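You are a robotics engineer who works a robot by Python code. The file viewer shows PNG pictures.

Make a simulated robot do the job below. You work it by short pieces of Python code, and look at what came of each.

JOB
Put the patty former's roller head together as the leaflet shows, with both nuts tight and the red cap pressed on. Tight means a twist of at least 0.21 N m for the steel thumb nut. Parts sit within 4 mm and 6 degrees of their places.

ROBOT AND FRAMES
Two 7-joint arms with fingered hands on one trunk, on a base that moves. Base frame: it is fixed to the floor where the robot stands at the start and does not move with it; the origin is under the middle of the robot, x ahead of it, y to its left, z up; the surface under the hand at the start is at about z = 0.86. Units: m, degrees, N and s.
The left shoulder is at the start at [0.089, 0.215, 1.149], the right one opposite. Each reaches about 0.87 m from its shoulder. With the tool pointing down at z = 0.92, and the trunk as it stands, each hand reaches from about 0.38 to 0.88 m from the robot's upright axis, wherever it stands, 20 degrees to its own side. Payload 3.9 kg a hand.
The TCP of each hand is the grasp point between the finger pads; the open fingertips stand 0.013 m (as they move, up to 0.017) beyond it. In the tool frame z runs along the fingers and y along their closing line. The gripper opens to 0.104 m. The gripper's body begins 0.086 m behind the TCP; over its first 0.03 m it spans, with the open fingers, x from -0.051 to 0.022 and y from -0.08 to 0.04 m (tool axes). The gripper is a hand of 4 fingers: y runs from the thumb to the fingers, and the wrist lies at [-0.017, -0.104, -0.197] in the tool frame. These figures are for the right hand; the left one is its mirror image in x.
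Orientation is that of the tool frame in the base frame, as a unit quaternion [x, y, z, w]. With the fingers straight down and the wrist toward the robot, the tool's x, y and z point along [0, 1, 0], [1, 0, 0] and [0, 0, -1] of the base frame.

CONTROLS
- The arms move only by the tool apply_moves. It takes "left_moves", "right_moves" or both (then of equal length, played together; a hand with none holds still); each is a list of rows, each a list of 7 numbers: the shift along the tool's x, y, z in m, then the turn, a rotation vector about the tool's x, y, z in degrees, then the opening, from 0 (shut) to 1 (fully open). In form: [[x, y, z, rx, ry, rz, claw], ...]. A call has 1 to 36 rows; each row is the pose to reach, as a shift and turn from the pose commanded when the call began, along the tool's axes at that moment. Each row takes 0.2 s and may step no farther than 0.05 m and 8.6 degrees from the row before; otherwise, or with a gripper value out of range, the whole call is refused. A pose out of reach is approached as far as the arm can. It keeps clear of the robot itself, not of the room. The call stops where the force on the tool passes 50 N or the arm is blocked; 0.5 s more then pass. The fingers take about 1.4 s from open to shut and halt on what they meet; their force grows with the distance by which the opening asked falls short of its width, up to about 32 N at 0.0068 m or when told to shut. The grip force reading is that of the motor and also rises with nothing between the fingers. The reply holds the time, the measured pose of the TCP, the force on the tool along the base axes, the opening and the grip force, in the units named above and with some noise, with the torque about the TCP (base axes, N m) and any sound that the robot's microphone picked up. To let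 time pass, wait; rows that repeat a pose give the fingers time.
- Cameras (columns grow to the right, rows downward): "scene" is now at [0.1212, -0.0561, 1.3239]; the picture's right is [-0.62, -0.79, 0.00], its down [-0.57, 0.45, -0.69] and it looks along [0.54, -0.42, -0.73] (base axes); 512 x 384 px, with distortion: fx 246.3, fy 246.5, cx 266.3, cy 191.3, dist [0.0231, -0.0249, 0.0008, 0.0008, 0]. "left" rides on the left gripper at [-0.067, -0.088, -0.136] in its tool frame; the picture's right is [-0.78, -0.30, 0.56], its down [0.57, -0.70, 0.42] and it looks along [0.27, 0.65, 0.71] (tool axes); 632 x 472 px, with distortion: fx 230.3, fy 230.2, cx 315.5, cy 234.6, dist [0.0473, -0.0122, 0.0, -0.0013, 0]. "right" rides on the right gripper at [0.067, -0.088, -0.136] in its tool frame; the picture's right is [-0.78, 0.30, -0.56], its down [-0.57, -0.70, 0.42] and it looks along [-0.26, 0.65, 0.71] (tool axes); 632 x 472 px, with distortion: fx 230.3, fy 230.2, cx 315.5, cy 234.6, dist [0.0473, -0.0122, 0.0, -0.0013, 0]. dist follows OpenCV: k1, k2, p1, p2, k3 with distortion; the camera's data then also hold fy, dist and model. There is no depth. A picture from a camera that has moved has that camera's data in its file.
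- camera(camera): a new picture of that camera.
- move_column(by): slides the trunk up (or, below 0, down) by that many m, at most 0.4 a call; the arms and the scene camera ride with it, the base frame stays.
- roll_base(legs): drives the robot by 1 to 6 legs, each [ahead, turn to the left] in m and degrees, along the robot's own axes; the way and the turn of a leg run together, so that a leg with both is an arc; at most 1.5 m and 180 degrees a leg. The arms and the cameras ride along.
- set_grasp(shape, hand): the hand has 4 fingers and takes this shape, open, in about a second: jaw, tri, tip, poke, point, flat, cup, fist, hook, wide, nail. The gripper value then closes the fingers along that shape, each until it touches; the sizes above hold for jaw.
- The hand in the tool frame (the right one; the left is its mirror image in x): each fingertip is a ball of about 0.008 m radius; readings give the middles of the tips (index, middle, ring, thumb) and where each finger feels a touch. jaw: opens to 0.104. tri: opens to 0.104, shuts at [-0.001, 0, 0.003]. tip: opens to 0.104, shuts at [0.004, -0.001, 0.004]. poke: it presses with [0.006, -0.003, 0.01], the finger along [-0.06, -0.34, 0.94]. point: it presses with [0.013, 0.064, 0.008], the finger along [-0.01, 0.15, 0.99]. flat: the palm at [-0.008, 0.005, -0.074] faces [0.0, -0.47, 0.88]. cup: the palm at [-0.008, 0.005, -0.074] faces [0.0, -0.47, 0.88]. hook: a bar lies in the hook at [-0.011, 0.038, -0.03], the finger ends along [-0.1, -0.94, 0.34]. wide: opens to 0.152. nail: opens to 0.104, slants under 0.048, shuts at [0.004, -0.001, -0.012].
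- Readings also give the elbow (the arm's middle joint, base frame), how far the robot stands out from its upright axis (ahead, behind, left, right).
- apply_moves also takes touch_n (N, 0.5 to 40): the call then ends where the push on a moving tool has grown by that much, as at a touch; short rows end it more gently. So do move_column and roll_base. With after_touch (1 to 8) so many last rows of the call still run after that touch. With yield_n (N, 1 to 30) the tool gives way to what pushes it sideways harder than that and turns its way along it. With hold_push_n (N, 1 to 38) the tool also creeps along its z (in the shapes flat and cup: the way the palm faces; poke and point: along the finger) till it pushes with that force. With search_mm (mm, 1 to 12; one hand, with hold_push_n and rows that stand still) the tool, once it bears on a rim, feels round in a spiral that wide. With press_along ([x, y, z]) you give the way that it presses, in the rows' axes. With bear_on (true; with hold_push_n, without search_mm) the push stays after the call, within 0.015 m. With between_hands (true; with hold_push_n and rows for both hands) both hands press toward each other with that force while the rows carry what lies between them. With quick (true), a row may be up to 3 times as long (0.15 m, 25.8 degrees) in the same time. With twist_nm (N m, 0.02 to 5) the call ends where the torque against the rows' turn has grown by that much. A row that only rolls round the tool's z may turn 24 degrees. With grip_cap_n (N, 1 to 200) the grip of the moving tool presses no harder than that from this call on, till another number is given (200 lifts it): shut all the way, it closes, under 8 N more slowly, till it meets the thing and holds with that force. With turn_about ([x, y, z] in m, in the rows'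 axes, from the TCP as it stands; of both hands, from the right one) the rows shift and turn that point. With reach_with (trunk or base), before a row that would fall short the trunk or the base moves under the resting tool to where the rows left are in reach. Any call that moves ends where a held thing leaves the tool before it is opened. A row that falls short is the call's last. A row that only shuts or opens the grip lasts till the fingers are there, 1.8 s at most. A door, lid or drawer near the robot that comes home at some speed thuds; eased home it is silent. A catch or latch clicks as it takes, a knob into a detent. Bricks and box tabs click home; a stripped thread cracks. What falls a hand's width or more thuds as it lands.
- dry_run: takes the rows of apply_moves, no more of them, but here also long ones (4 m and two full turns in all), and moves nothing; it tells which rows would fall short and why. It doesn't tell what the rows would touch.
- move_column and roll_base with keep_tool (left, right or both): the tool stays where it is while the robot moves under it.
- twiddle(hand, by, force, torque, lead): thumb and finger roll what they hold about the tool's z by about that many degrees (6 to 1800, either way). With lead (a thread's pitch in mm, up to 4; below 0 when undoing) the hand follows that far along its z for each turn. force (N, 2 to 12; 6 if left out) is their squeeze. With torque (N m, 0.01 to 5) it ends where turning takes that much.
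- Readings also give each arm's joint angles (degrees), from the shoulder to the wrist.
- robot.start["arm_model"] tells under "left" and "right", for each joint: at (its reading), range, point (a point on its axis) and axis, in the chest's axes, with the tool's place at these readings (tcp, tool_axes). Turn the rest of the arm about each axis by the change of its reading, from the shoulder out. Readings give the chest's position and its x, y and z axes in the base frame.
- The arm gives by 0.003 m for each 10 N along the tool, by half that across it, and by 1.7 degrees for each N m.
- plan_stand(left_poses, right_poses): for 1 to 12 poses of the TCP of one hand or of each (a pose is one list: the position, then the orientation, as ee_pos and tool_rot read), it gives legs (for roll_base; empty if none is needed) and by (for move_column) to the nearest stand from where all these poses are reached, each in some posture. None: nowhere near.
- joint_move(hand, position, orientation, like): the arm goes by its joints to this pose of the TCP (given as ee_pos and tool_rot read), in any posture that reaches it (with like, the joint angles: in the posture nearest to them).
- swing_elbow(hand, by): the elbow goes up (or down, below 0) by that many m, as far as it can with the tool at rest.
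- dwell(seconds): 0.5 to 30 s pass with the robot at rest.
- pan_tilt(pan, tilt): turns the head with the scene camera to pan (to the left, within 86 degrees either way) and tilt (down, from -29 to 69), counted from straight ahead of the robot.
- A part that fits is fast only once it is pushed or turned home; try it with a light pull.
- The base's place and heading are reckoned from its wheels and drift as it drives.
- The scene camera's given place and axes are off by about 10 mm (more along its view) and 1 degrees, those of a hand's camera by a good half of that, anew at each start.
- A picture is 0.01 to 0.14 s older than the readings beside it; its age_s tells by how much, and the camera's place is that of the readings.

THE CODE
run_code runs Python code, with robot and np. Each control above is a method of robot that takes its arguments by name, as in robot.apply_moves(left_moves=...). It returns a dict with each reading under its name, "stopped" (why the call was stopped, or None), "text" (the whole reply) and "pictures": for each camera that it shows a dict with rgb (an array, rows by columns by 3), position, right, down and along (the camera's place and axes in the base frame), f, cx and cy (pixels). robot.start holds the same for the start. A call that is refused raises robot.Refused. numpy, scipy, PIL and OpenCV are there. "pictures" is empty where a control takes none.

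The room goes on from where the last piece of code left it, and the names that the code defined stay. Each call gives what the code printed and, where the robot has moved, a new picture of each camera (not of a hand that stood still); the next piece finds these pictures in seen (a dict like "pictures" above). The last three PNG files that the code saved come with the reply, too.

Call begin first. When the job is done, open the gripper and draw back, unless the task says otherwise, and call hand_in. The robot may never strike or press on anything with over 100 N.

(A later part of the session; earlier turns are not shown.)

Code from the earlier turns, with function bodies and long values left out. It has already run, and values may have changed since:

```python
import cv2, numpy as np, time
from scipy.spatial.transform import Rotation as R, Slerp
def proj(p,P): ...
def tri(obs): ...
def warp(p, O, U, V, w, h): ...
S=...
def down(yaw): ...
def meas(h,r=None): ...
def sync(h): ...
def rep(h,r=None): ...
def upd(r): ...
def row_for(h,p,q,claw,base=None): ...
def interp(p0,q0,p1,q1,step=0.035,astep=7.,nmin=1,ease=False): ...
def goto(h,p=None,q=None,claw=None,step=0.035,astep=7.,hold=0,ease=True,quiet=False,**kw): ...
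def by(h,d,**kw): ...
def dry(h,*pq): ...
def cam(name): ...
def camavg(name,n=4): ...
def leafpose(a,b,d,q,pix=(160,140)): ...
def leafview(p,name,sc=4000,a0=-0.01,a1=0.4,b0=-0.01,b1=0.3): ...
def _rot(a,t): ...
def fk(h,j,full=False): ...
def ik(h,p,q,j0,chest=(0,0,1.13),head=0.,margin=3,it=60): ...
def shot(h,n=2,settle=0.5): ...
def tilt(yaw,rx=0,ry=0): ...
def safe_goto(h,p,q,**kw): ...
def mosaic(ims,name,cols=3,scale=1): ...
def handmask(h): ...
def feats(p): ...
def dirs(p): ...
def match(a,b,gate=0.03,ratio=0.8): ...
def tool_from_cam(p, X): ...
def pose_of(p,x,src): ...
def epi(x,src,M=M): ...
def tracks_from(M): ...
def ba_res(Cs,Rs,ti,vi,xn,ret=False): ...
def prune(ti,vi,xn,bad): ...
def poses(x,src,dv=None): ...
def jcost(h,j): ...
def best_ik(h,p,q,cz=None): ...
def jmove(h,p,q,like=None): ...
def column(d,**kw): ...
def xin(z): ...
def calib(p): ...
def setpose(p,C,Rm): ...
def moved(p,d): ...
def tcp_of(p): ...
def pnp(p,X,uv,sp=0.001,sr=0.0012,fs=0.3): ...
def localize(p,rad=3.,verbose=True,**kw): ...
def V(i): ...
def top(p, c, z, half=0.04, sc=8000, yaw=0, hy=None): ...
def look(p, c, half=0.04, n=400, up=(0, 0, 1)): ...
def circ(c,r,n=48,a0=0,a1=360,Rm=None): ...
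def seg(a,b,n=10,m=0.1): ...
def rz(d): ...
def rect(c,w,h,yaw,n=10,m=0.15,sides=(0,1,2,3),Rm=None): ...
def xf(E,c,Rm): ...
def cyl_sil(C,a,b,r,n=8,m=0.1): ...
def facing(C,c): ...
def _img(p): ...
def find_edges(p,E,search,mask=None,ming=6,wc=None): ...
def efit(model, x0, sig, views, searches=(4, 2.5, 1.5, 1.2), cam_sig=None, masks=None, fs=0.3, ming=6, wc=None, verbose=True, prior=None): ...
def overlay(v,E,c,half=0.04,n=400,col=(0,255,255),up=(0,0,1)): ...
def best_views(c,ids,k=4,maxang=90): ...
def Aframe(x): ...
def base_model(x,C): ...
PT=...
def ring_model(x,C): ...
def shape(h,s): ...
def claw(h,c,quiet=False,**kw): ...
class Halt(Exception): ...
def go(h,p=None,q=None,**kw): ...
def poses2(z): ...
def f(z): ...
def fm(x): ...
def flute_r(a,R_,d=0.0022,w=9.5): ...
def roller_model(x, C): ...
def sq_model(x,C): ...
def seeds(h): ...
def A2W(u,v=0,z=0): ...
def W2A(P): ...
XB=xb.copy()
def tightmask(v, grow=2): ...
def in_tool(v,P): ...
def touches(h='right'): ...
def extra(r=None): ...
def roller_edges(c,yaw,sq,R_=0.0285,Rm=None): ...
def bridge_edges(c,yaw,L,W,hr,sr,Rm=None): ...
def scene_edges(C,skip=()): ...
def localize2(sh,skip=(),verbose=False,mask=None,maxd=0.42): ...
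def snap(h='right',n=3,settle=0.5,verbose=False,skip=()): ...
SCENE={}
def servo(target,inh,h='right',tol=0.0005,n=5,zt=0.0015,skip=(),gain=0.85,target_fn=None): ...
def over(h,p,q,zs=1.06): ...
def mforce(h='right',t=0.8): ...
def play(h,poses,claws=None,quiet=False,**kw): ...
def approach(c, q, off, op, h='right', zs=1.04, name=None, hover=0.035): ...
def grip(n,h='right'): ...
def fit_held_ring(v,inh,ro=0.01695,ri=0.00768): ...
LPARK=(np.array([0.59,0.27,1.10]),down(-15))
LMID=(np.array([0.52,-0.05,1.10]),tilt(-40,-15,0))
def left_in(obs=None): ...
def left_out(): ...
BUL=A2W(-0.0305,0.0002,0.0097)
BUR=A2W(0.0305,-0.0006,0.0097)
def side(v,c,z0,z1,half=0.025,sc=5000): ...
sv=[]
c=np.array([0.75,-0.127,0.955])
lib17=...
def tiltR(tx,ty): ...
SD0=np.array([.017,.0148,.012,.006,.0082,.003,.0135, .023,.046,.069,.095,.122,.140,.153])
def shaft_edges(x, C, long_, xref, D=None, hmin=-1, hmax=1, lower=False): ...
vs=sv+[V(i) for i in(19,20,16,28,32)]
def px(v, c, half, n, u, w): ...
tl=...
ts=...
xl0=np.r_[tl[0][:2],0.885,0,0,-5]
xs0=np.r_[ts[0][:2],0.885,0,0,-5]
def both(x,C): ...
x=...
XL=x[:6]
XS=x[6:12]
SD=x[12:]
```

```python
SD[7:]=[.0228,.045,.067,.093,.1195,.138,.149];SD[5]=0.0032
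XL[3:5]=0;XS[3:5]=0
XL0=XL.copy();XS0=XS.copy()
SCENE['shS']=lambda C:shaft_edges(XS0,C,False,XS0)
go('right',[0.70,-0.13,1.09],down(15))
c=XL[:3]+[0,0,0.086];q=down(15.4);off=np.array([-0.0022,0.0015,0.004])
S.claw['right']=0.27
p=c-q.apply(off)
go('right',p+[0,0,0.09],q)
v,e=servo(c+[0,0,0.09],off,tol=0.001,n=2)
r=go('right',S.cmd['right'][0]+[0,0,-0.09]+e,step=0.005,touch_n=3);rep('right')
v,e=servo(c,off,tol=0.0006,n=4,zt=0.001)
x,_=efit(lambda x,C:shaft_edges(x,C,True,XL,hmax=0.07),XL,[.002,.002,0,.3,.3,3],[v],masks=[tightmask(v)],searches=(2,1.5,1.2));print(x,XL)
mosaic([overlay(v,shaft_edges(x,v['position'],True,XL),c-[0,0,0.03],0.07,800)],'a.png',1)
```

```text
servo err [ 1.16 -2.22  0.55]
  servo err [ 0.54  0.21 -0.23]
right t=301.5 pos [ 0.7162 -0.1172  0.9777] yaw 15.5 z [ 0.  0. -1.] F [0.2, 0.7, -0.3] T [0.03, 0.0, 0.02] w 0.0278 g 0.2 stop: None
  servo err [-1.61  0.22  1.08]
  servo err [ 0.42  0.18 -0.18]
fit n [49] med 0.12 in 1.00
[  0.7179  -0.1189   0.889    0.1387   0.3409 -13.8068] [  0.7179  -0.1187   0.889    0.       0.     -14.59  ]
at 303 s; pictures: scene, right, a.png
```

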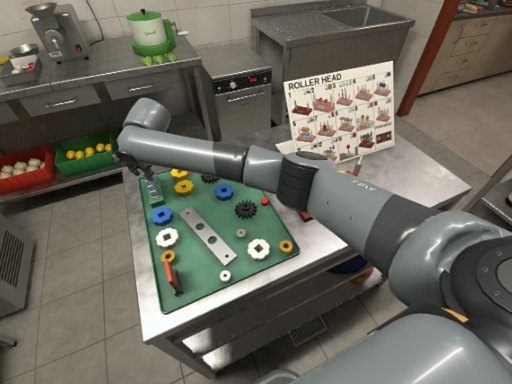

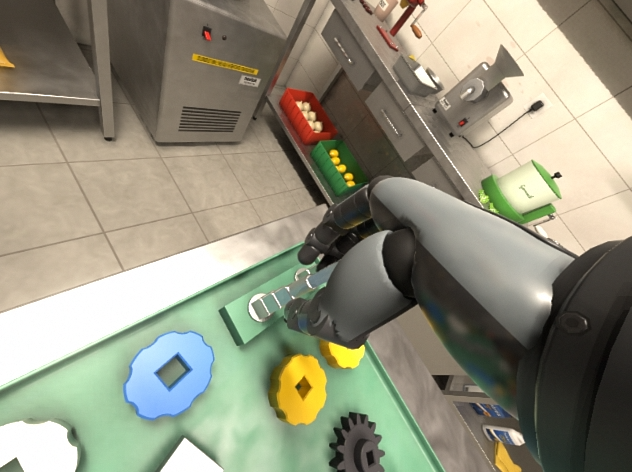

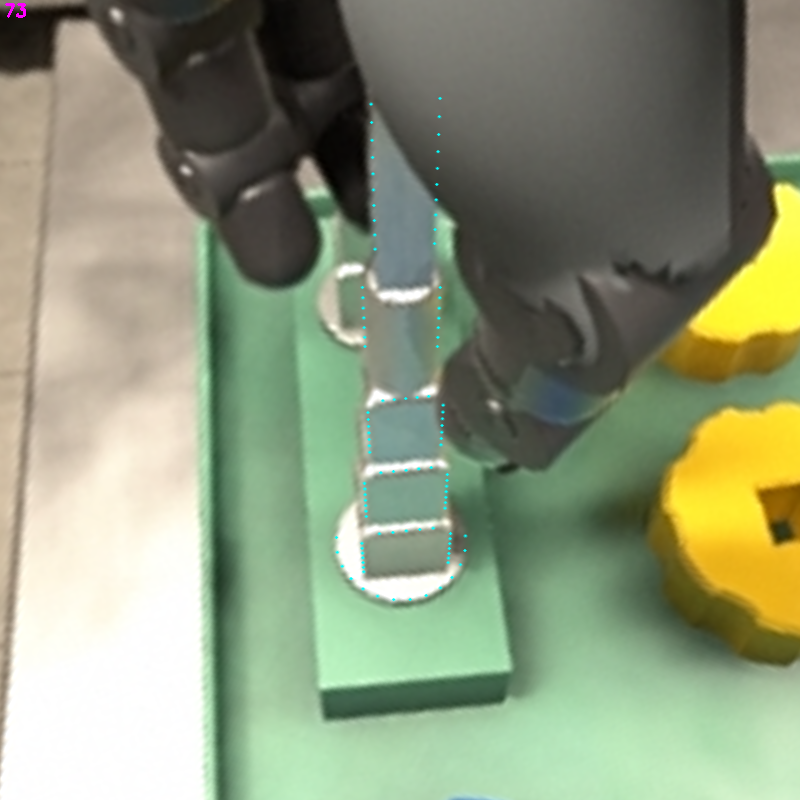

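```python
go('left',[0.66,0.13,1.03],tilt(-35,-25,0))
vl0=snap('left',verbose=True)
grip(8)
v=snap();vl=snap('left')
x,_=efit(lambda x,C:shaft_edges(x,C,True,XL,hmax=0.07),XL,[.001,.001,0.0005,2,2,8],[v,vl],masks=[tightmask(v),None],searches=(3,2,1.5,1.2));print(x,XL)
mosaic([overlay(w,shaft_edges(x,w['position'],True,XL),c-[0,0,0.01],0.09,620) for w in(v,vl0,vl)],'a.png',3)
```

```text
loc edges 73 sift 43 d [0.84 1.14 0.03] [-0.02  0.01  0.05] med 0.16
grip w 0.0038 g 6.7 F [-0.43, 0.09, -0.53] touch [[0.003, 0.0059, 0.0035], [-0.0057, 0.0063, 0.0034], None, [-0.0003, -0.0033, 0.003]] tips [[0.0087, 0.01, 0.0043], [-0.0108, 0.0101, 0.0027], [-0.0303, -0.0067, -0.0618], [0.0006, -0.0101, 0.0036]]
fit n [48, 92] med 0.12 in 0.93
[  0.718   -0.1189   0.889    0.2294   1.1362 -15.6407] [  0.7179  -0.1187   0.889    0.       0.     -14.59  ]
at 309 s; pictures: scene, right, left, a.png
```

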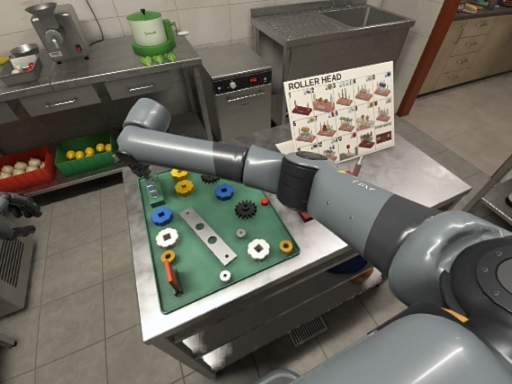

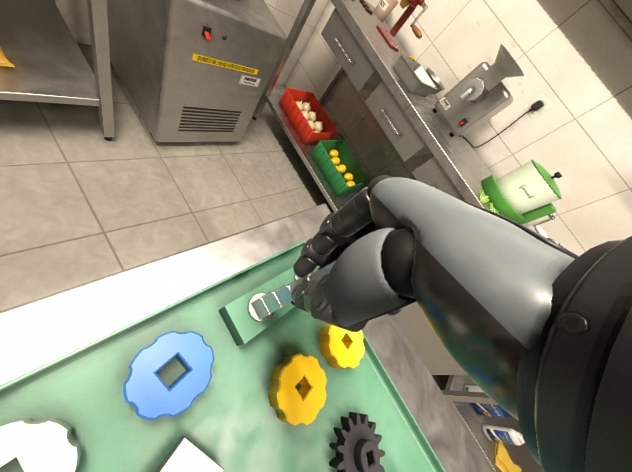

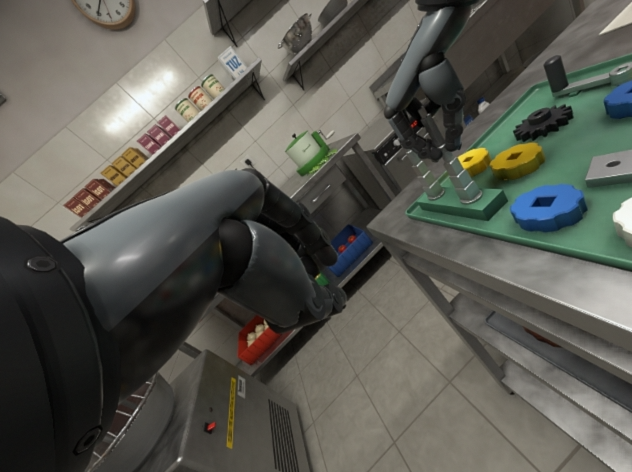

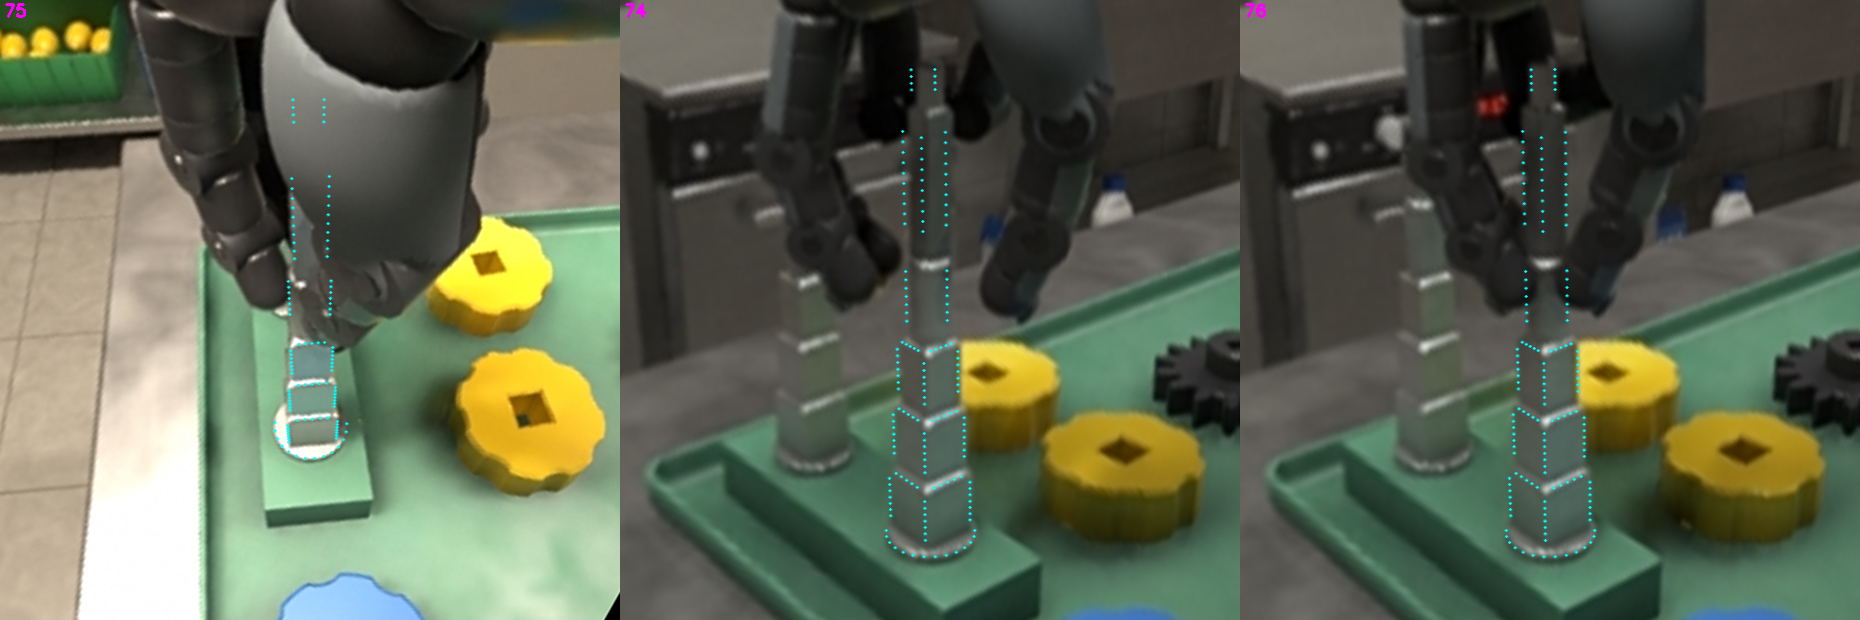

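```python
grip(12)
def pose_in_tool(v,x):
    p_,q_=tcp_of(v);return q_.inv().apply(x[:3]-p_),q_.inv().as_matrix()@tiltR(x[3],x[4])@rz(x[5])
def x_from(p_,q_,t,Rt):
    Rw=q_.as_matrix()@Rt;z=Rw[:,2];ax=np.cross([0,0,1],z);tl_=np.degrees(ax/max(np.linalg.norm(ax),1e-12)*np.arcsin(np.linalg.norm(ax)))
    Rz=tiltR(tl_[0],tl_[1]).T@Rw
    return np.r_[p_+q_.apply(t),tl_[0],tl_[1],np.degrees(np.arctan2(Rz[1,0],Rz[0,0]))]
t_,Rt=pose_in_tool(v,x)
r=go('right',S.cmd['right'][0]+[0,0,0.04],step=0.003,touch_n=8);rep('right');print(mforce(),S.last.get('right_touch'))
v=snap();vl=snap('left');x0=x_from(*tcp_of(v),t_,Rt);LOWLEN=0.018
x,_=efit(lambda x,C:shaft_edges(x,C,True,x0,hmax=0.07),x0,[.002,.002,0.002,2,2,8],[v,vl],masks=[tightmask(v),None],searches=(3,2,1.5,1.2));print(x0,x)
t_,Rt=pose_in_tool(v,x);print(t_*1000)
mosaic([overlay(v,shaft_edges(x,v['position'],True,x0,lower=True),x[:3]+[0,0,0.04],0.07,800),side(vl,x,x[2]-0.04,x[2]+0.12,0.08)],'a.png',2)
```

```text
grip w 0.0043 g 12.1 F [-0.23, 0.49, -0.01] touch [[0.0035, 0.0054, 0.003], [-0.0071, 0.0062, 0.0029], None, [-0.0015, -0.0029, 0.0026]] tips [[0.0087, 0.01, 0.0043], [-0.0111, 0.009, 0.0032], [-0.0305, -0.0052, -0.0647], [-0.0005, -0.0092, 0.0018]]
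right t=313.4 pos [ 0.7143 -0.1176  1.021 ] yaw 15.5 z [ 0.  0. -1.] F [-0.2, -0.7, -1.8] T [-0.01, -0.01, -0.01] w 0.0043 g 12.0 stop: None
[ 0.1  -0.02 -2.16] [[0.0022, 0.0061, 0.0024], [-0.0077, 0.0056, 0.0034], None, [-0.0009, -0.0027, 0.003]]
fit n [54, 88] med 0.21 in 0.78
[  0.717   -0.1185   0.9303   0.2283   1.1758 -15.6603] [  0.7164  -0.1186   0.9318   0.4784   1.9138 -16.4624]
[-2.263   1.2483 88.5761]
Traceback (most recent call last):
  File "code48", line 14, in <module>
    mosaic([overlay(v,shaft_edges(x,v['position'],True,x0,lower=True),x[:3]+[0,0,0.04],0.07,800),side(vl,x,x[2]-0.04,x[2]+0.12,0.08)],'a.png',2)
                                                                                                 ~~~~^^^^^^^^^^^^^^^^^^^^^^^^^^^^^^^
  File "code43", line 10, in side
    cv2.putText(im,'%s az%d el%d'%(v.get('id'),facing(v['position'],c),np.degrees(np.arctan2(v['position'][2]-(z0+z1)/2,np.linalg.norm((v['position']-c)[:2])))),(4,14),0,0.5,(255,0,255),2)
                                                                                                                                        ~~~~~~~~~~~~~^~
ValueError: operands could not be broadcast together with shapes (3,) (6,)
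at 315 s; pictures: scene, right
```

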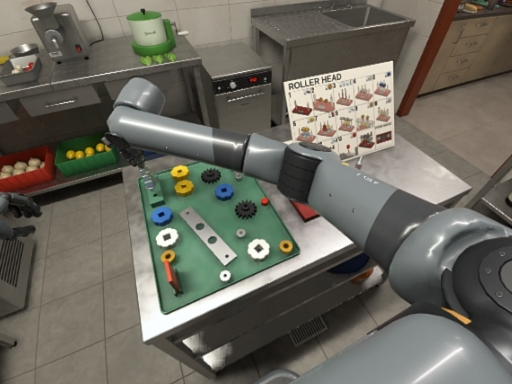

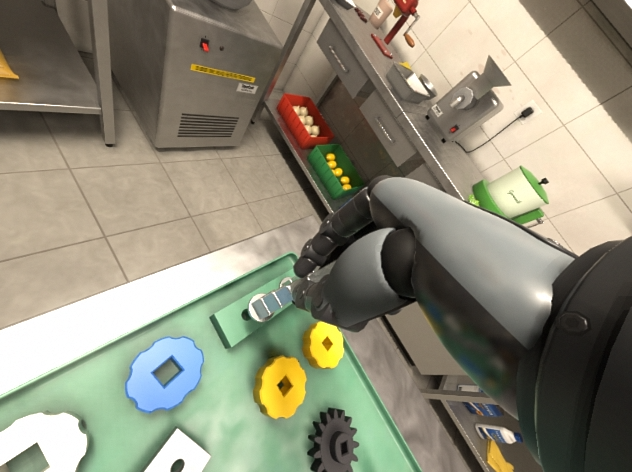

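```python
mosaic([overlay(v,shaft_edges(x,v['position'],True,x0,lower=True),x[:3]+[0,0,0.04],0.07,800),side(vl,x[:3],x[2]-0.05,x[2]+0.11,0.05),overlay(vl,shaft_edges(x,vl['position'],True,x0,lower=True),x[:3]+[0,0,0.04],0.08,800)[:,150:650]],'a.png',3,0.78)
```

```text
at 315 s; pictures: a.png
```

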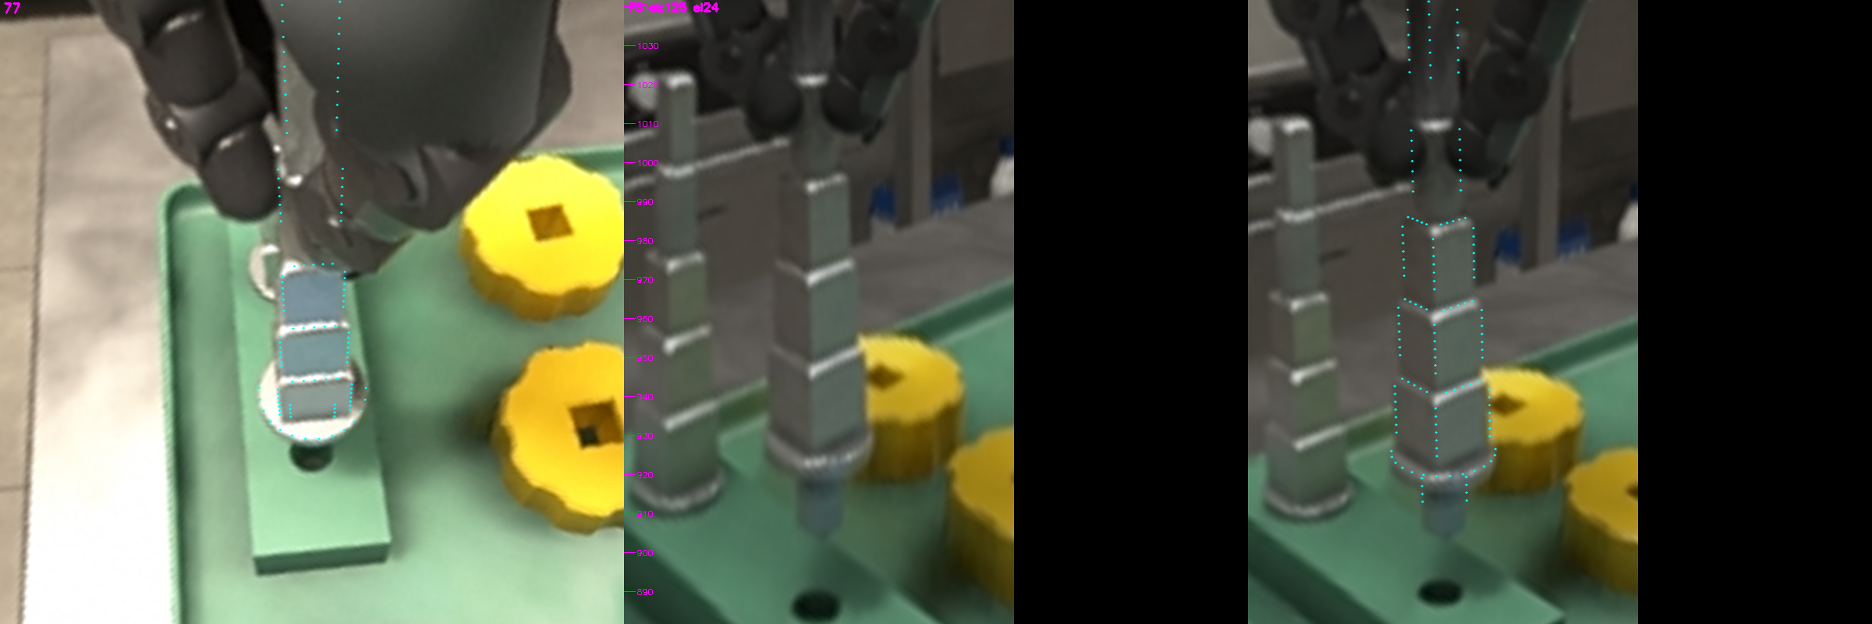

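```python
lib18 = r'''
def q_for(Rt,yaw,tx=0,ty=0): return R.from_matrix(tiltR(tx,ty)@rz(yaw)@Rt.T)
def fit_shaft(views,long_,x0,sig=(.002,.002,.002,2,2,8),**kw):
    x=np.array(x0)
    for k in range(2):
        xr=x.copy()
        x,_=efit(lambda x,C:shaft_edges(x,C,long_,xr,**kw),x,sig,views,masks=[tightmask(w) for w in views],searches=(3,2,1.5) if k==0 else (1.5,1.2),verbose=k==1,prior=x0)
    return x
def showx(x):
    o,Q=Aframe(XB);t=Q.T@np.array([x[3],x[4],0])
    return 'uvz %s lean(u,v) %.2f %.2f yaw %.1f'%((W2A(x[:3])*1000).round(2),t[1],-t[0],(x[5]-XB[3]+45)%90-45)
'''
open('/workdir/lib18.py','w').write(lib18)
exec(lib18)
go('right',S.cmd['right'][0]+[0,0,0.03],step=0.015)
go('right',[0.66,-0.16,1.13],step=0.02)
q=q_for(Rt,XB[3]);T=BUR+[0,0,0.025+0.006];p=T-q.apply(t_)
go('right',[p[0],p[1],1.13],q,step=0.025)
go('left',*LPARK);left_in()
go('right',p+[0,0,0.015],step=0.015)
v=snap();vl=snap('left');x0=x_from(*tcp_of(v),t_,Rt)
x=fit_shaft([v,vl],True,x0,hmax=0.07,lower=True);print(showx(x0));print(showx(x),efit.sd)
mosaic([overlay(w,shaft_edges(x,w['position'],True,x0,lower=True),x[:3]+[0,0,0.02],0.08,800) for w in(v,vl)],'a.png',2)
```

```text
fit n [44, 106] med 0.17 in 0.77
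uvz [32.79 -2.2  56.35] lean(u,v) 0.04 0.12 yaw 0.1
uvz [31.9  -5.16 54.54] lean(u,v) 0.54 1.65 yaw 1.8 [0.0001 0.0002 0.0002 0.3516 0.1543 0.5216]
at 334 s; pictures: scene, right, left, a.png
```

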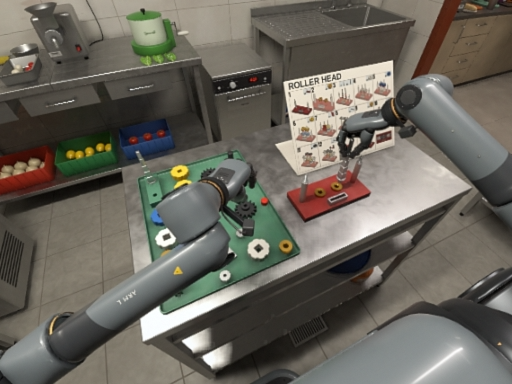

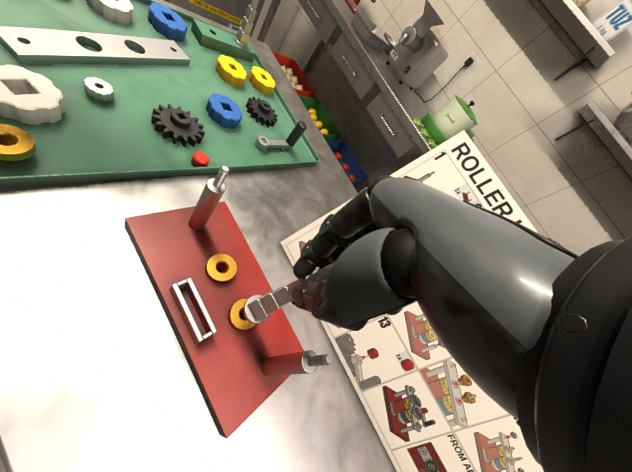

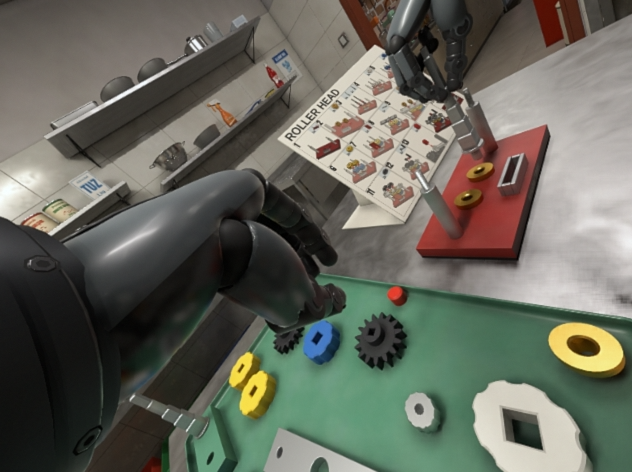

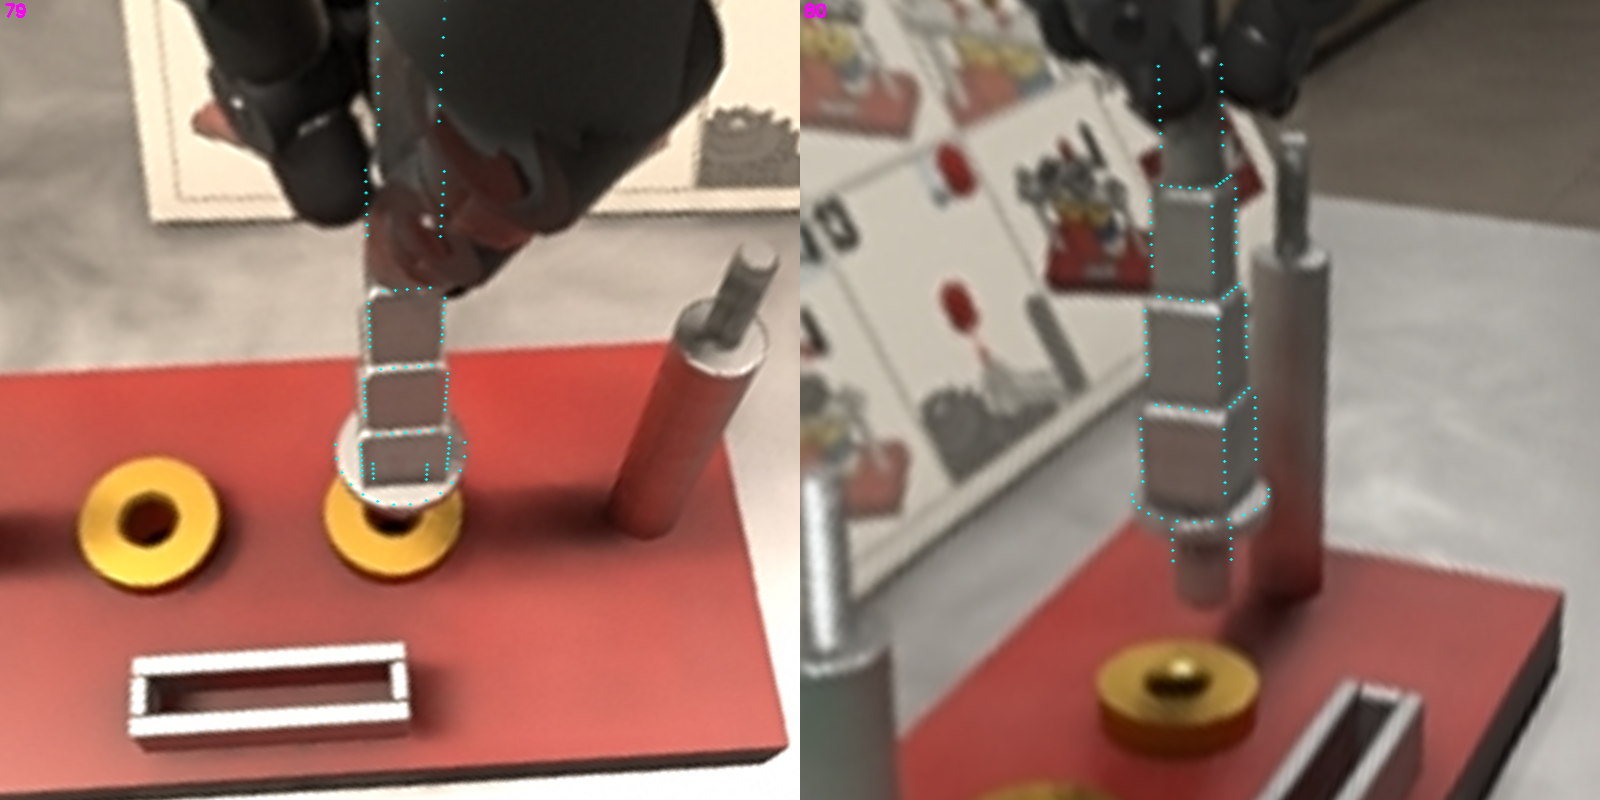

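```python
def shaft_servo(long_,T,x,v,n=4,tol=0.0006):
    t_,Rt=pose_in_tool(v,x)
    for k in range(n):
        p_,q_=tcp_of(v);pc,qc=S.cmd['right']
        dq=R.from_matrix(rz(XB[3]+(x[5]-XB[3]+45)//90*90)@(tiltR(x[3],x[4])@rz(x[5])).T)
        if np.hypot(x[3],x[4])<0.35 and abs((x[5]-XB[3]+45)%90-45)<1.2: dq=R.identity()
        tip_t=t_+Rt@[0,0,-0.025]
        dp=T-(p_+(dq*q_).apply(tip_t))
        go('right',pc+dp,dq*qc,step=0.01)
        v=snap(n=2);vl=snap('left',n=2,settle=0);x0=x_from(*tcp_of(v),t_,Rt)
        x=fit_shaft([v,vl],long_,x0,sig=(.001,.001,.001,1,1,3),hmax=0.07,lower=True);t_,Rt=pose_in_tool(v,x)
        e=T-(x[:3]+tiltR(x[3],x[4])@[0,0,-0.025]);print(showx(x),'tip err',(e*1000).round(2),'in hand',(t_*1000).round(1))
        if np.linalg.norm(e[:2])<tol and np.hypot(x[3],x[4])<0.9 and abs(e[2])<0.002: break
    return x,v,vl,e
x,v,vl,e=shaft_servo(True,BUR+[0,0,0.004],x,v)
mosaic([overlay(w,shaft_edges(x,w['position'],True,x,lower=True),x[:3]+[0,0,0.01],0.06,700) for w in(v,vl)],'a.png',2)
```

```text
fit n [72, 110] med 0.13 in 0.90
uvz [29.15 -0.01 37.78] lean(u,v) -0.18 0.21 yaw -0.9 tip err [-0.8  -1.1   0.92] in hand [ 0.5 -1.4 90.8]
fit n [71, 112] med 0.13 in 0.89
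uvz [31.19 -0.74 38.45] lean(u,v) -0.25 0.18 yaw -0.7 tip err [0.42 0.71 0.25] in hand [ 0.4 -1.4 91.2]
fit n [67, 110] med 0.14 in 0.88
uvz [31.09 -0.98 38.52] lean(u,v) -0.61 0.35 yaw -3.0 tip err [0.74 0.69 0.17] in hand [ 0.1 -2.1 90.8]
fit n [71, 110] med 0.14 in 0.88
uvz [30.2  -1.67 38.31] lean(u,v) -0.13 0.40 yaw 0.8 tip err [ 1.13 -0.55  0.39] in hand [-0.  -2.9 90.9]
at 340 s; pictures: scene, right, a.png
```

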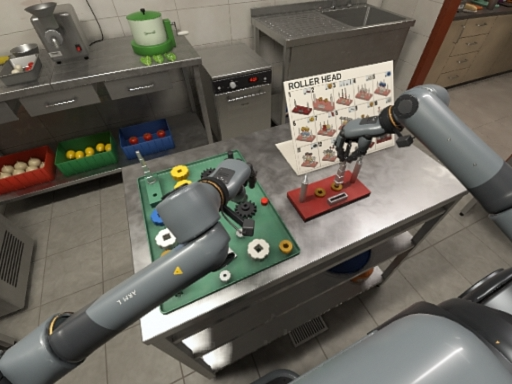

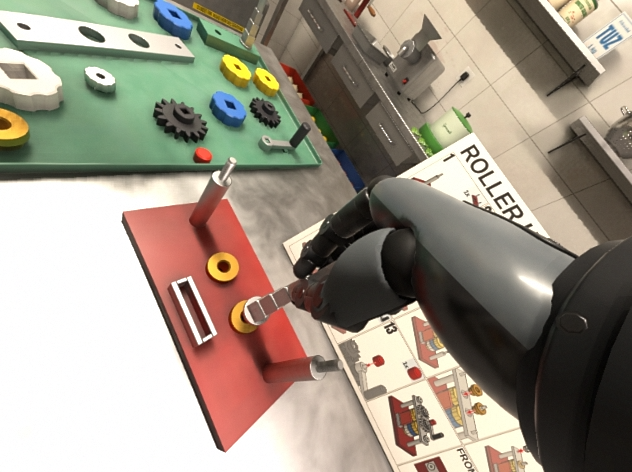

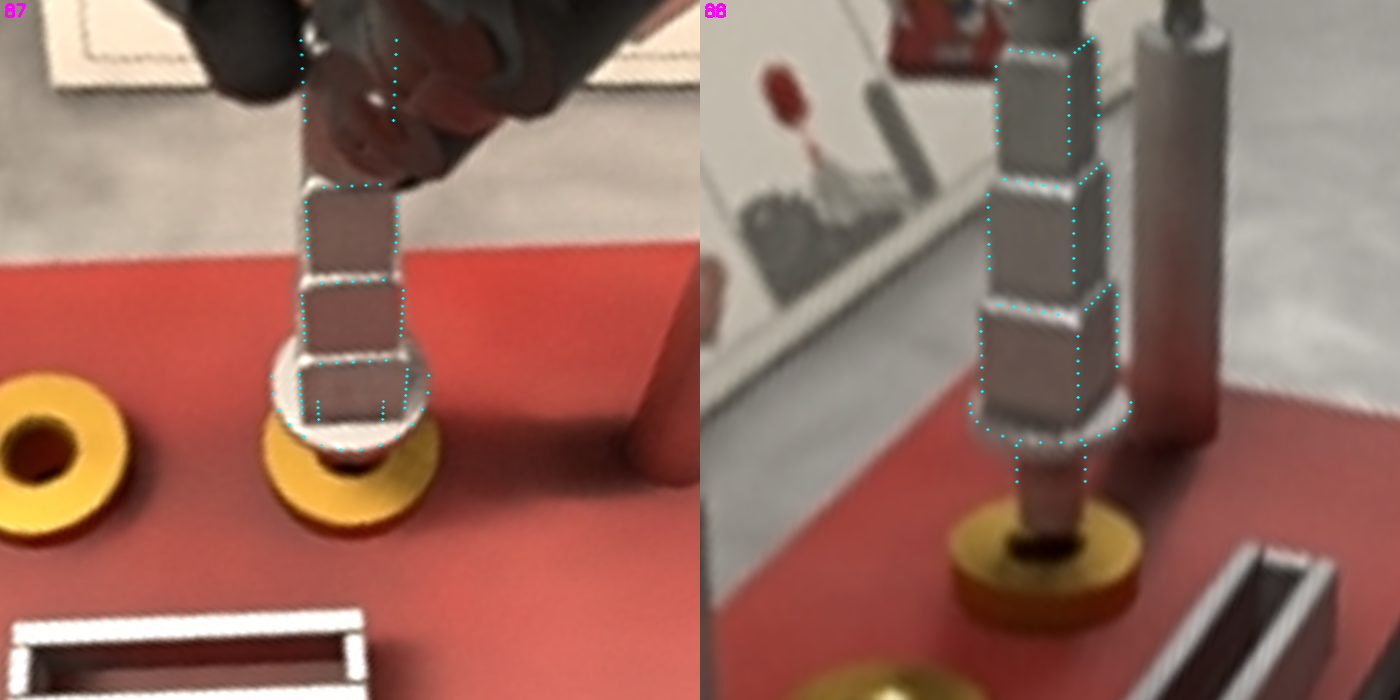

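```python
F0=np.array([0,0,-2.15]);t_,Rt=pose_in_tool(v,x)
go('right',S.cmd['right'][0]+[e[0],e[1],-0.002],step=0.002,ease=False)
r=go('right',S.cmd['right'][0]+[0,0,-0.027],step=0.0025,touch_n=4,ease=False);rep('right');print(mforce(t=0.5)-F0)
v=snap(n=2,settle=0);vl=snap('left',n=2,settle=0);x0=x_from(*tcp_of(v),t_,Rt)
x=fit_shaft([v,vl],True,x0,sig=(.001,.001,.002,1.5,1.5,4),hmax=0.07);print(showx(x0));print(showx(x))
mosaic([overlay(w,shaft_edges(x,w['position'],True,x),x[:3]+[0,0,0.02],0.06,700) for w in(v,vl)],'a.png',2)
```

```text
right t=343.9 pos [ 0.3746 -0.5719  0.9852] yaw 18.5 z [ 0.069 -0.013 -0.998] F [-0.3, -0.3, -1.7] T [0.04, 0.01, -0.01] w 0.0039 g 12.0 stop: stopped in row 11 (right hand): the force on the tool changed by as much as was asked; the commanded pose now lies on the row's line, as far along as the tool got
[ 0.25 -0.36  1.87]
fit n [69, 104] med 0.12 in 0.88
uvz [30.45 -1.26 13.68] lean(u,v) -0.18 0.34 yaw 0.8
uvz [30.18 -0.82 13.89] lean(u,v) 0.05 0.00 yaw 1.1
at 344 s; pictures: scene, right, a.png
```

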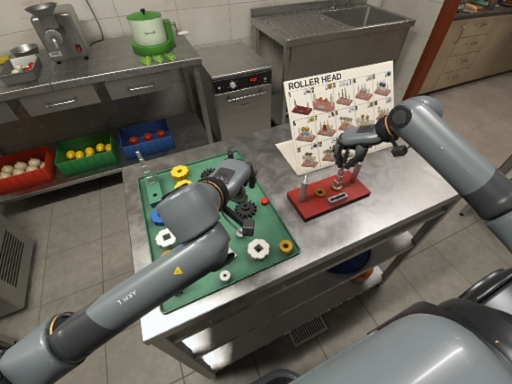

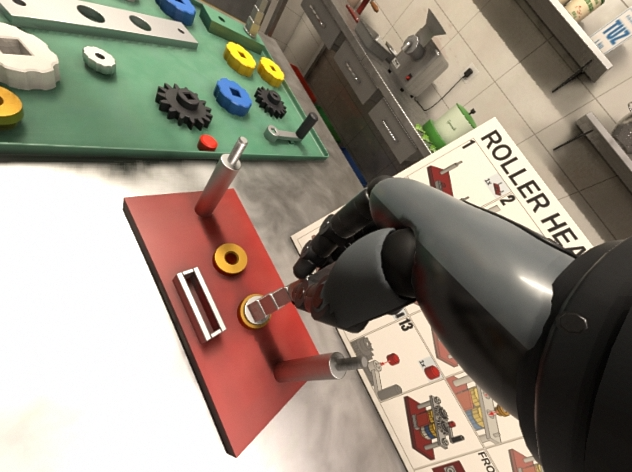

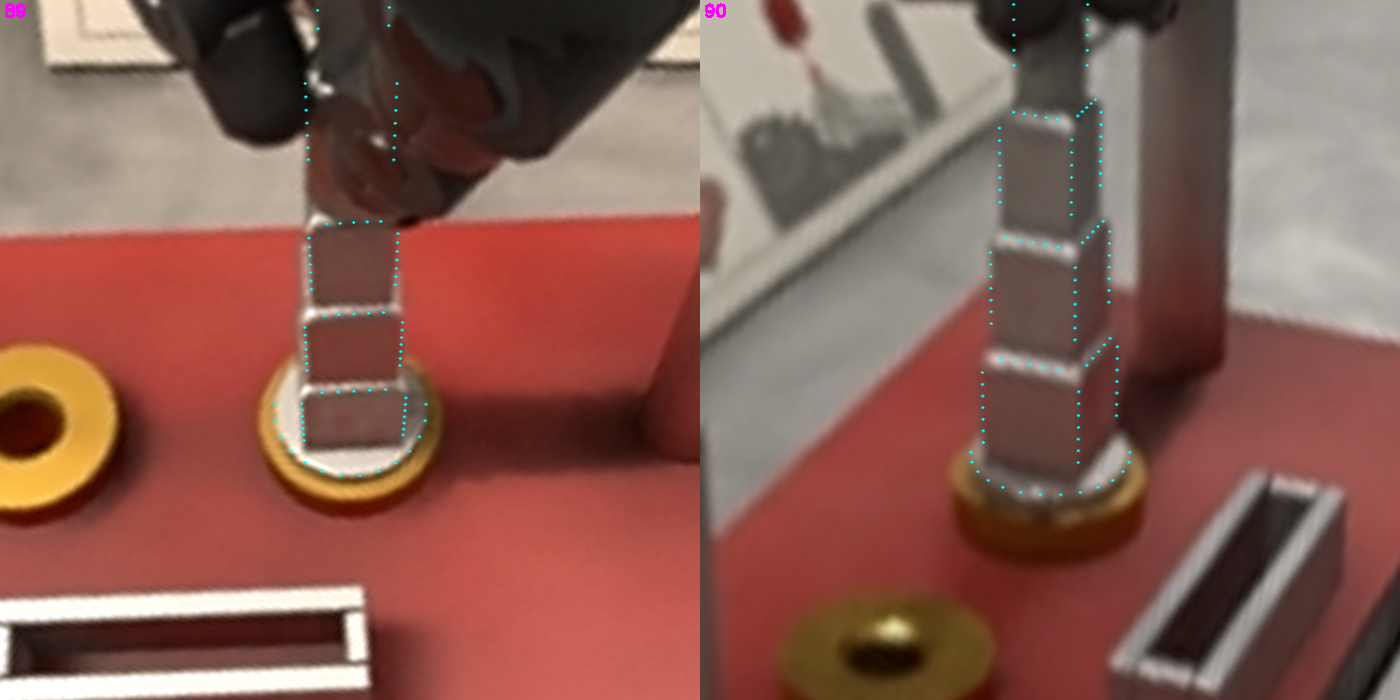

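```python
claw('right',0.27,quiet=True)
r=go('right',S.cmd['right'][0]+[0,0,0.09],step=0.01,touch_n=3);rep('right')
v=snap();vl=snap('left');XL=fit_shaft([v,vl],True,x,sig=(.001,.001,.002,1.5,1.5,4));print(showx(XL))
SCENE.pop('shS')
go('right',S.cmd['right'][0]+[0,0,0.02],down(15))
go('left',*LMID);LSH=(np.array([0.66,0.13,1.03]),tilt(-35,-25,0));go('left',[0.60,0.15,1.10],tilt(-35,-20,0));go('left',*LSH)
c=XS0[:3]+[0,0,0.084];q=down(15.5);off=np.array([-0.0017,0.0022,0.004]);p=c-q.apply(off)
go('right',[p[0],p[1],1.09],q)
go('right',p+[0,0,0.06],q)
v,e=servo(c+[0,0,0.06],off,tol=0.001,n=2)
r=go('right',S.cmd['right'][0]+[0,0,-0.06]+e,step=0.005,touch_n=3);rep('right')
v,e=servo(c,off,tol=0.0006,n=4,zt=0.001);vl=snap('left')
x=fit_shaft([v,vl],False,XS0,sig=(.001,.001,.001,1,1,3),hmax=0.07);print(x,XS0)
mosaic([overlay(w,shaft_edges(x,w['position'],False,x),c-[0,0,0.02],0.08,600) for w in(v,vl)],'a.png',2)
```

```text
right t=350.0 pos [ 0.3753 -0.5701  1.0743] yaw 18.5 z [ 0.069 -0.013 -0.998] F [0.1, -0.5, -0.5] T [0.02, -0.01, 0.02] w 0.0292 g 0.1 stop: None
fit n [111, 152] med 0.13 in 0.88
uvz [30.05 -0.79 14.24] lean(u,v) -0.01 0.09 yaw 2.0
Traceback (most recent call last):
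  File "code53", line 9, in <module>
    go('right',[p[0],p[1],1.09],q)
    ~~^^^^^^^^^^^^^^^^^^^^^^^^^^^^
Halt: right hand would fall short: row 1 (row 1: the arm is stretched; short by 0.009 m and 0.0 degrees; no clear posture reaches the last pose from here; it does with the base 0.1 m ahead and 0.0 to the left; it does with the tool turned by [8.0, -29.0, 0.0] degrees about the base axes; with reach_with the robot looks for a place from which the rows are in reach)
right fingertips at the last pose, as now bent (base frame): [[0.794, -0.119, 1.085], [0.801, -0.138, 1.086], [0.778, -0.164, 1.143], [0.75
at 358 s; pictures: scene, right, left
```

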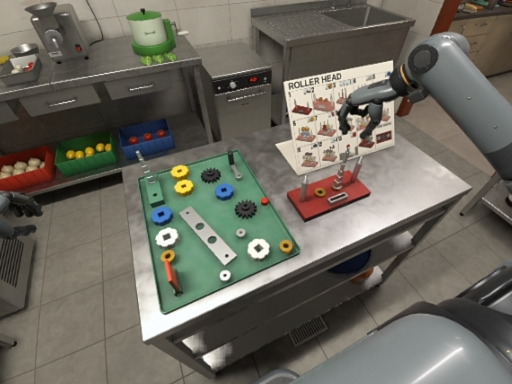

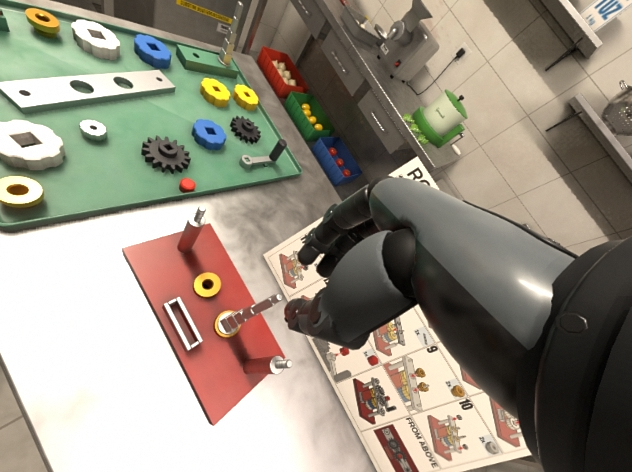

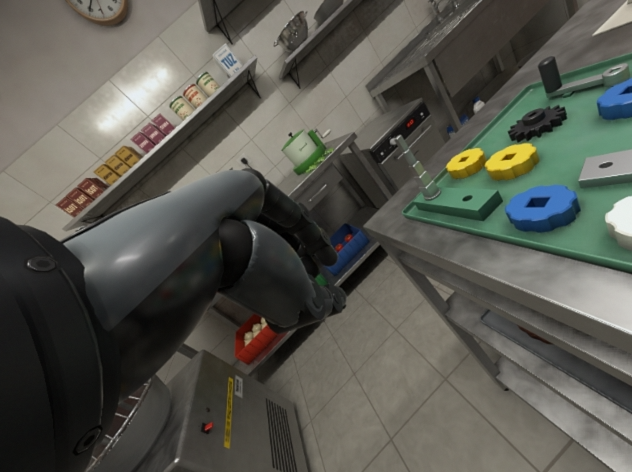

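```python
SCENE['shL']=(lambda X:lambda C:shaft_edges(X,C,True,X,hmax=0.07))(XL.copy())
go('right',[0.60,-0.25,1.12],down(0))
go('left',S.cmd['left'][0]+[0,0,0.06])
column(-0.06)
q=tilt(-1.5,-7,0);c=XS0[:3]+[0,0,0.083];off=np.array([-0.0017,0.0022,0.004]);p=c-q.apply(off);print(q.apply([0,0,1]))
for dz in(0,0.06,0.1): print(dry('right',(p+[0,0,dz],q))[:150],best_ik('right',p+[0,0,dz],q))
```

```text
chest [-0.0004, -0.0007, 1.1917] None
[ 0.1218 -0.0032 -0.9925]
every row is in reach
right fingertips at the last pose, as now bent (base frame): [[0.801, -0.126, 0.974], [0.8, -0.146, 0.975], [0.764, -0.163, 1.02 (array([ 79.7569,   9.5719, -64.9861,  42.5951,  46.4423, -51.9307,  44.0079]), 0.2719243980942706)
every row is in reach
right fingertips at the last pose, as now bent (base frame): [[0.801, -0.126, 1.034], [0.8, -0.145, 1.035], [0.764, -0.163, 1.08 (array([ 84.2484,  11.8176, -62.2931,  45.0886,  49.4663, -57.3795,  42.0491]), 0.25702284412526843)
every row is in reach
right fingertips at the last pose, as now bent (base frame): [[0.801, -0.125, 1.074], [0.8, -0.145, 1.075], [0.764, -0.163, 1.12 (array([ 87.9525,  12.2228, -60.6469,  44.1729,  52.0244, -60.3152,  39.989 ]), 0.27109056407934545)
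at 364 s; pictures: scene, right
```

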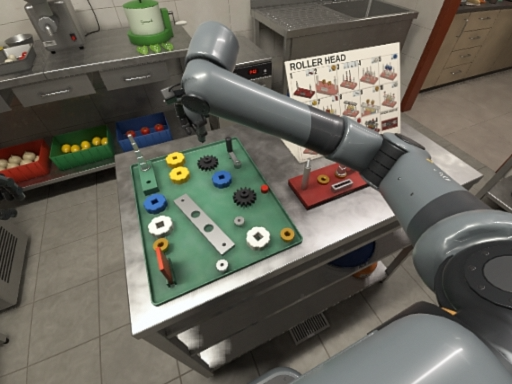

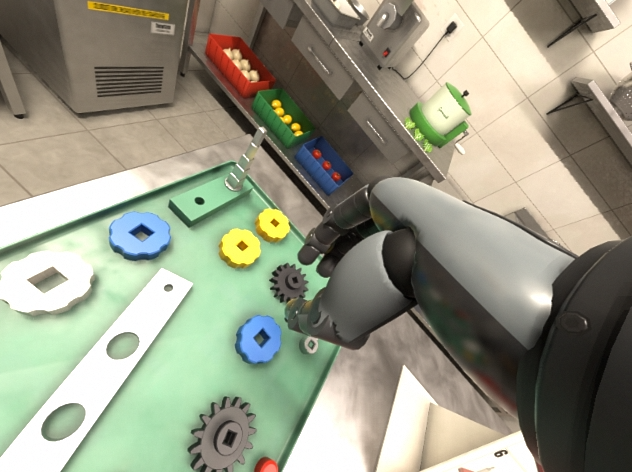

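```python
go('right',p+[0,0,0.07],q)
v,e=servo(c+[0,0,0.07],off,tol=0.001,n=2)
r=go('right',S.cmd['right'][0]+[0,0,-0.07]+e,step=0.005,touch_n=3);rep('right')
v,e=servo(c,off,tol=0.0006,n=4,zt=0.001);vl=snap('left')
x=fit_shaft([v,vl],False,XS0,sig=(.001,.001,.001,1,1,3),hmax=0.07);print(x,XS0)
mosaic([overlay(w,shaft_edges(x,w['position'],False,x),c-[0,0,0.02],0.08,600) for w in(v,vl)],'a.png',2)
```

```text
servo err [ 0.36 -0.85  0.55]
right t=370.0 pos [ 0.7788 -0.1336  0.9764] yaw -1.6 z [ 0.121 -0.013 -0.993] F [0.1, 0.8, 0.3] T [-0.01, 0.0, 0.01] w 0.0292 g 0.0 stop: None
  servo err [-1.42 -0.11 -0.48]
  servo err [-0.41  0.08  0.31]
fit n [61, 72] med 0.17 in 0.92
[  0.7811  -0.1361   0.8882  -0.0675   0.4375 -13.487 ] [  0.7809  -0.1354   0.8888   0.       0.     -14.4388]
at 372 s; pictures: scene, right, a.png
```

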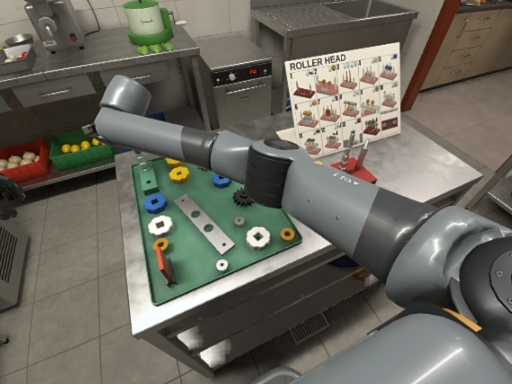

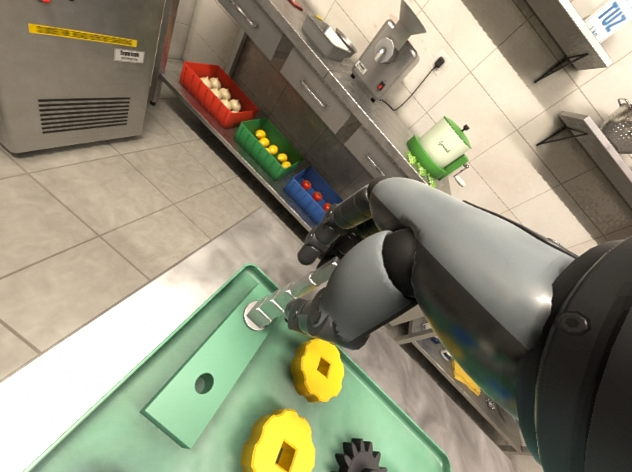

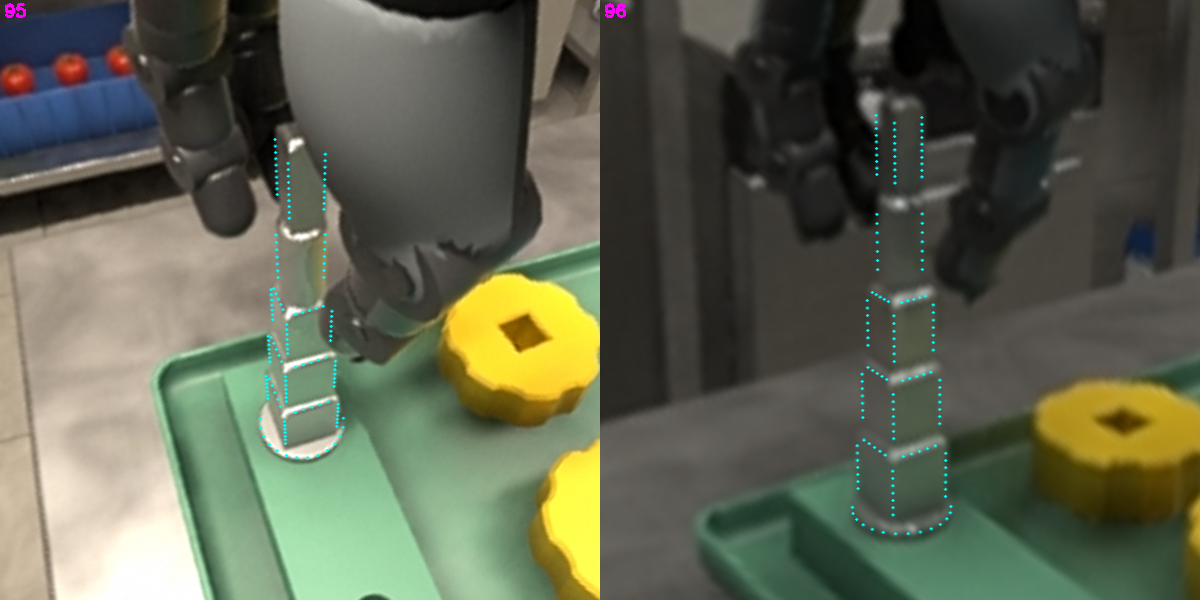

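```python
grip(14)
v=snap(n=2,settle=0);vl=snap('left',n=2,settle=0)
x=fit_shaft([v,vl],False,x,sig=(.001,.001,.0005,2,2,5),hmax=0.07);print(x);t_,Rt=pose_in_tool(v,x)
r=go('right',S.cmd['right'][0]+[0,0,0.04],step=0.004,touch_n=8);rep('right')
assert not r['stopped']
v=snap(n=2);vl=snap('left',n=2,settle=0);x0=x_from(*tcp_of(v),t_,Rt)
x=fit_shaft([v,vl],False,x0,hmax=0.07,lower=True);print(x0,x);t_,Rt=pose_in_tool(v,x);print(t_*1000,S.last['right_mean force'])
mosaic([overlay(w,shaft_edges(x,w['position'],False,x,lower=True),x[:3]+[0,0,0.04],0.08,600) for w in(v,vl)],'a.png',2)
```

```text
grip w 0.0043 g 9.6 F [-0.35, 0.29, -0.25] touch [[0.003, 0.0058, 0.0037], [-0.0058, 0.0057, 0.0029], None, [-0.0012, -0.0042, 0.003]] tips [[0.008, 0.0092, 0.0034], [-0.0108, 0.0078, 0.0026], [-0.0294, -0.0074, -0.061], [-0.0004, -0.0099, 0.0023]]
fit n [59, 77] med 0.18 in 0.93
[  0.7798  -0.1355   0.892   -0.4252   0.5858 -12.6246]
right t=377.2 pos [ 0.7773 -0.1334  1.0154] yaw -1.6 z [ 0.121 -0.013 -0.993] F [0.5, 0.2, -3.1] T [0.0, 0.02, 0.01] w 0.0031 g 13.4 stop: None
fit n [93, 93] med 0.22 in 0.83
[  0.7807  -0.1361   0.9327  -0.4266   0.5423 -12.5981] [  0.7814  -0.1357   0.9327  -0.1372  -0.1438 -15.1067]
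[-0.9128 -8.1553 82.8786] [0.32, -0.33, -1.76]
at 378 s; pictures: scene, right, a.png
```

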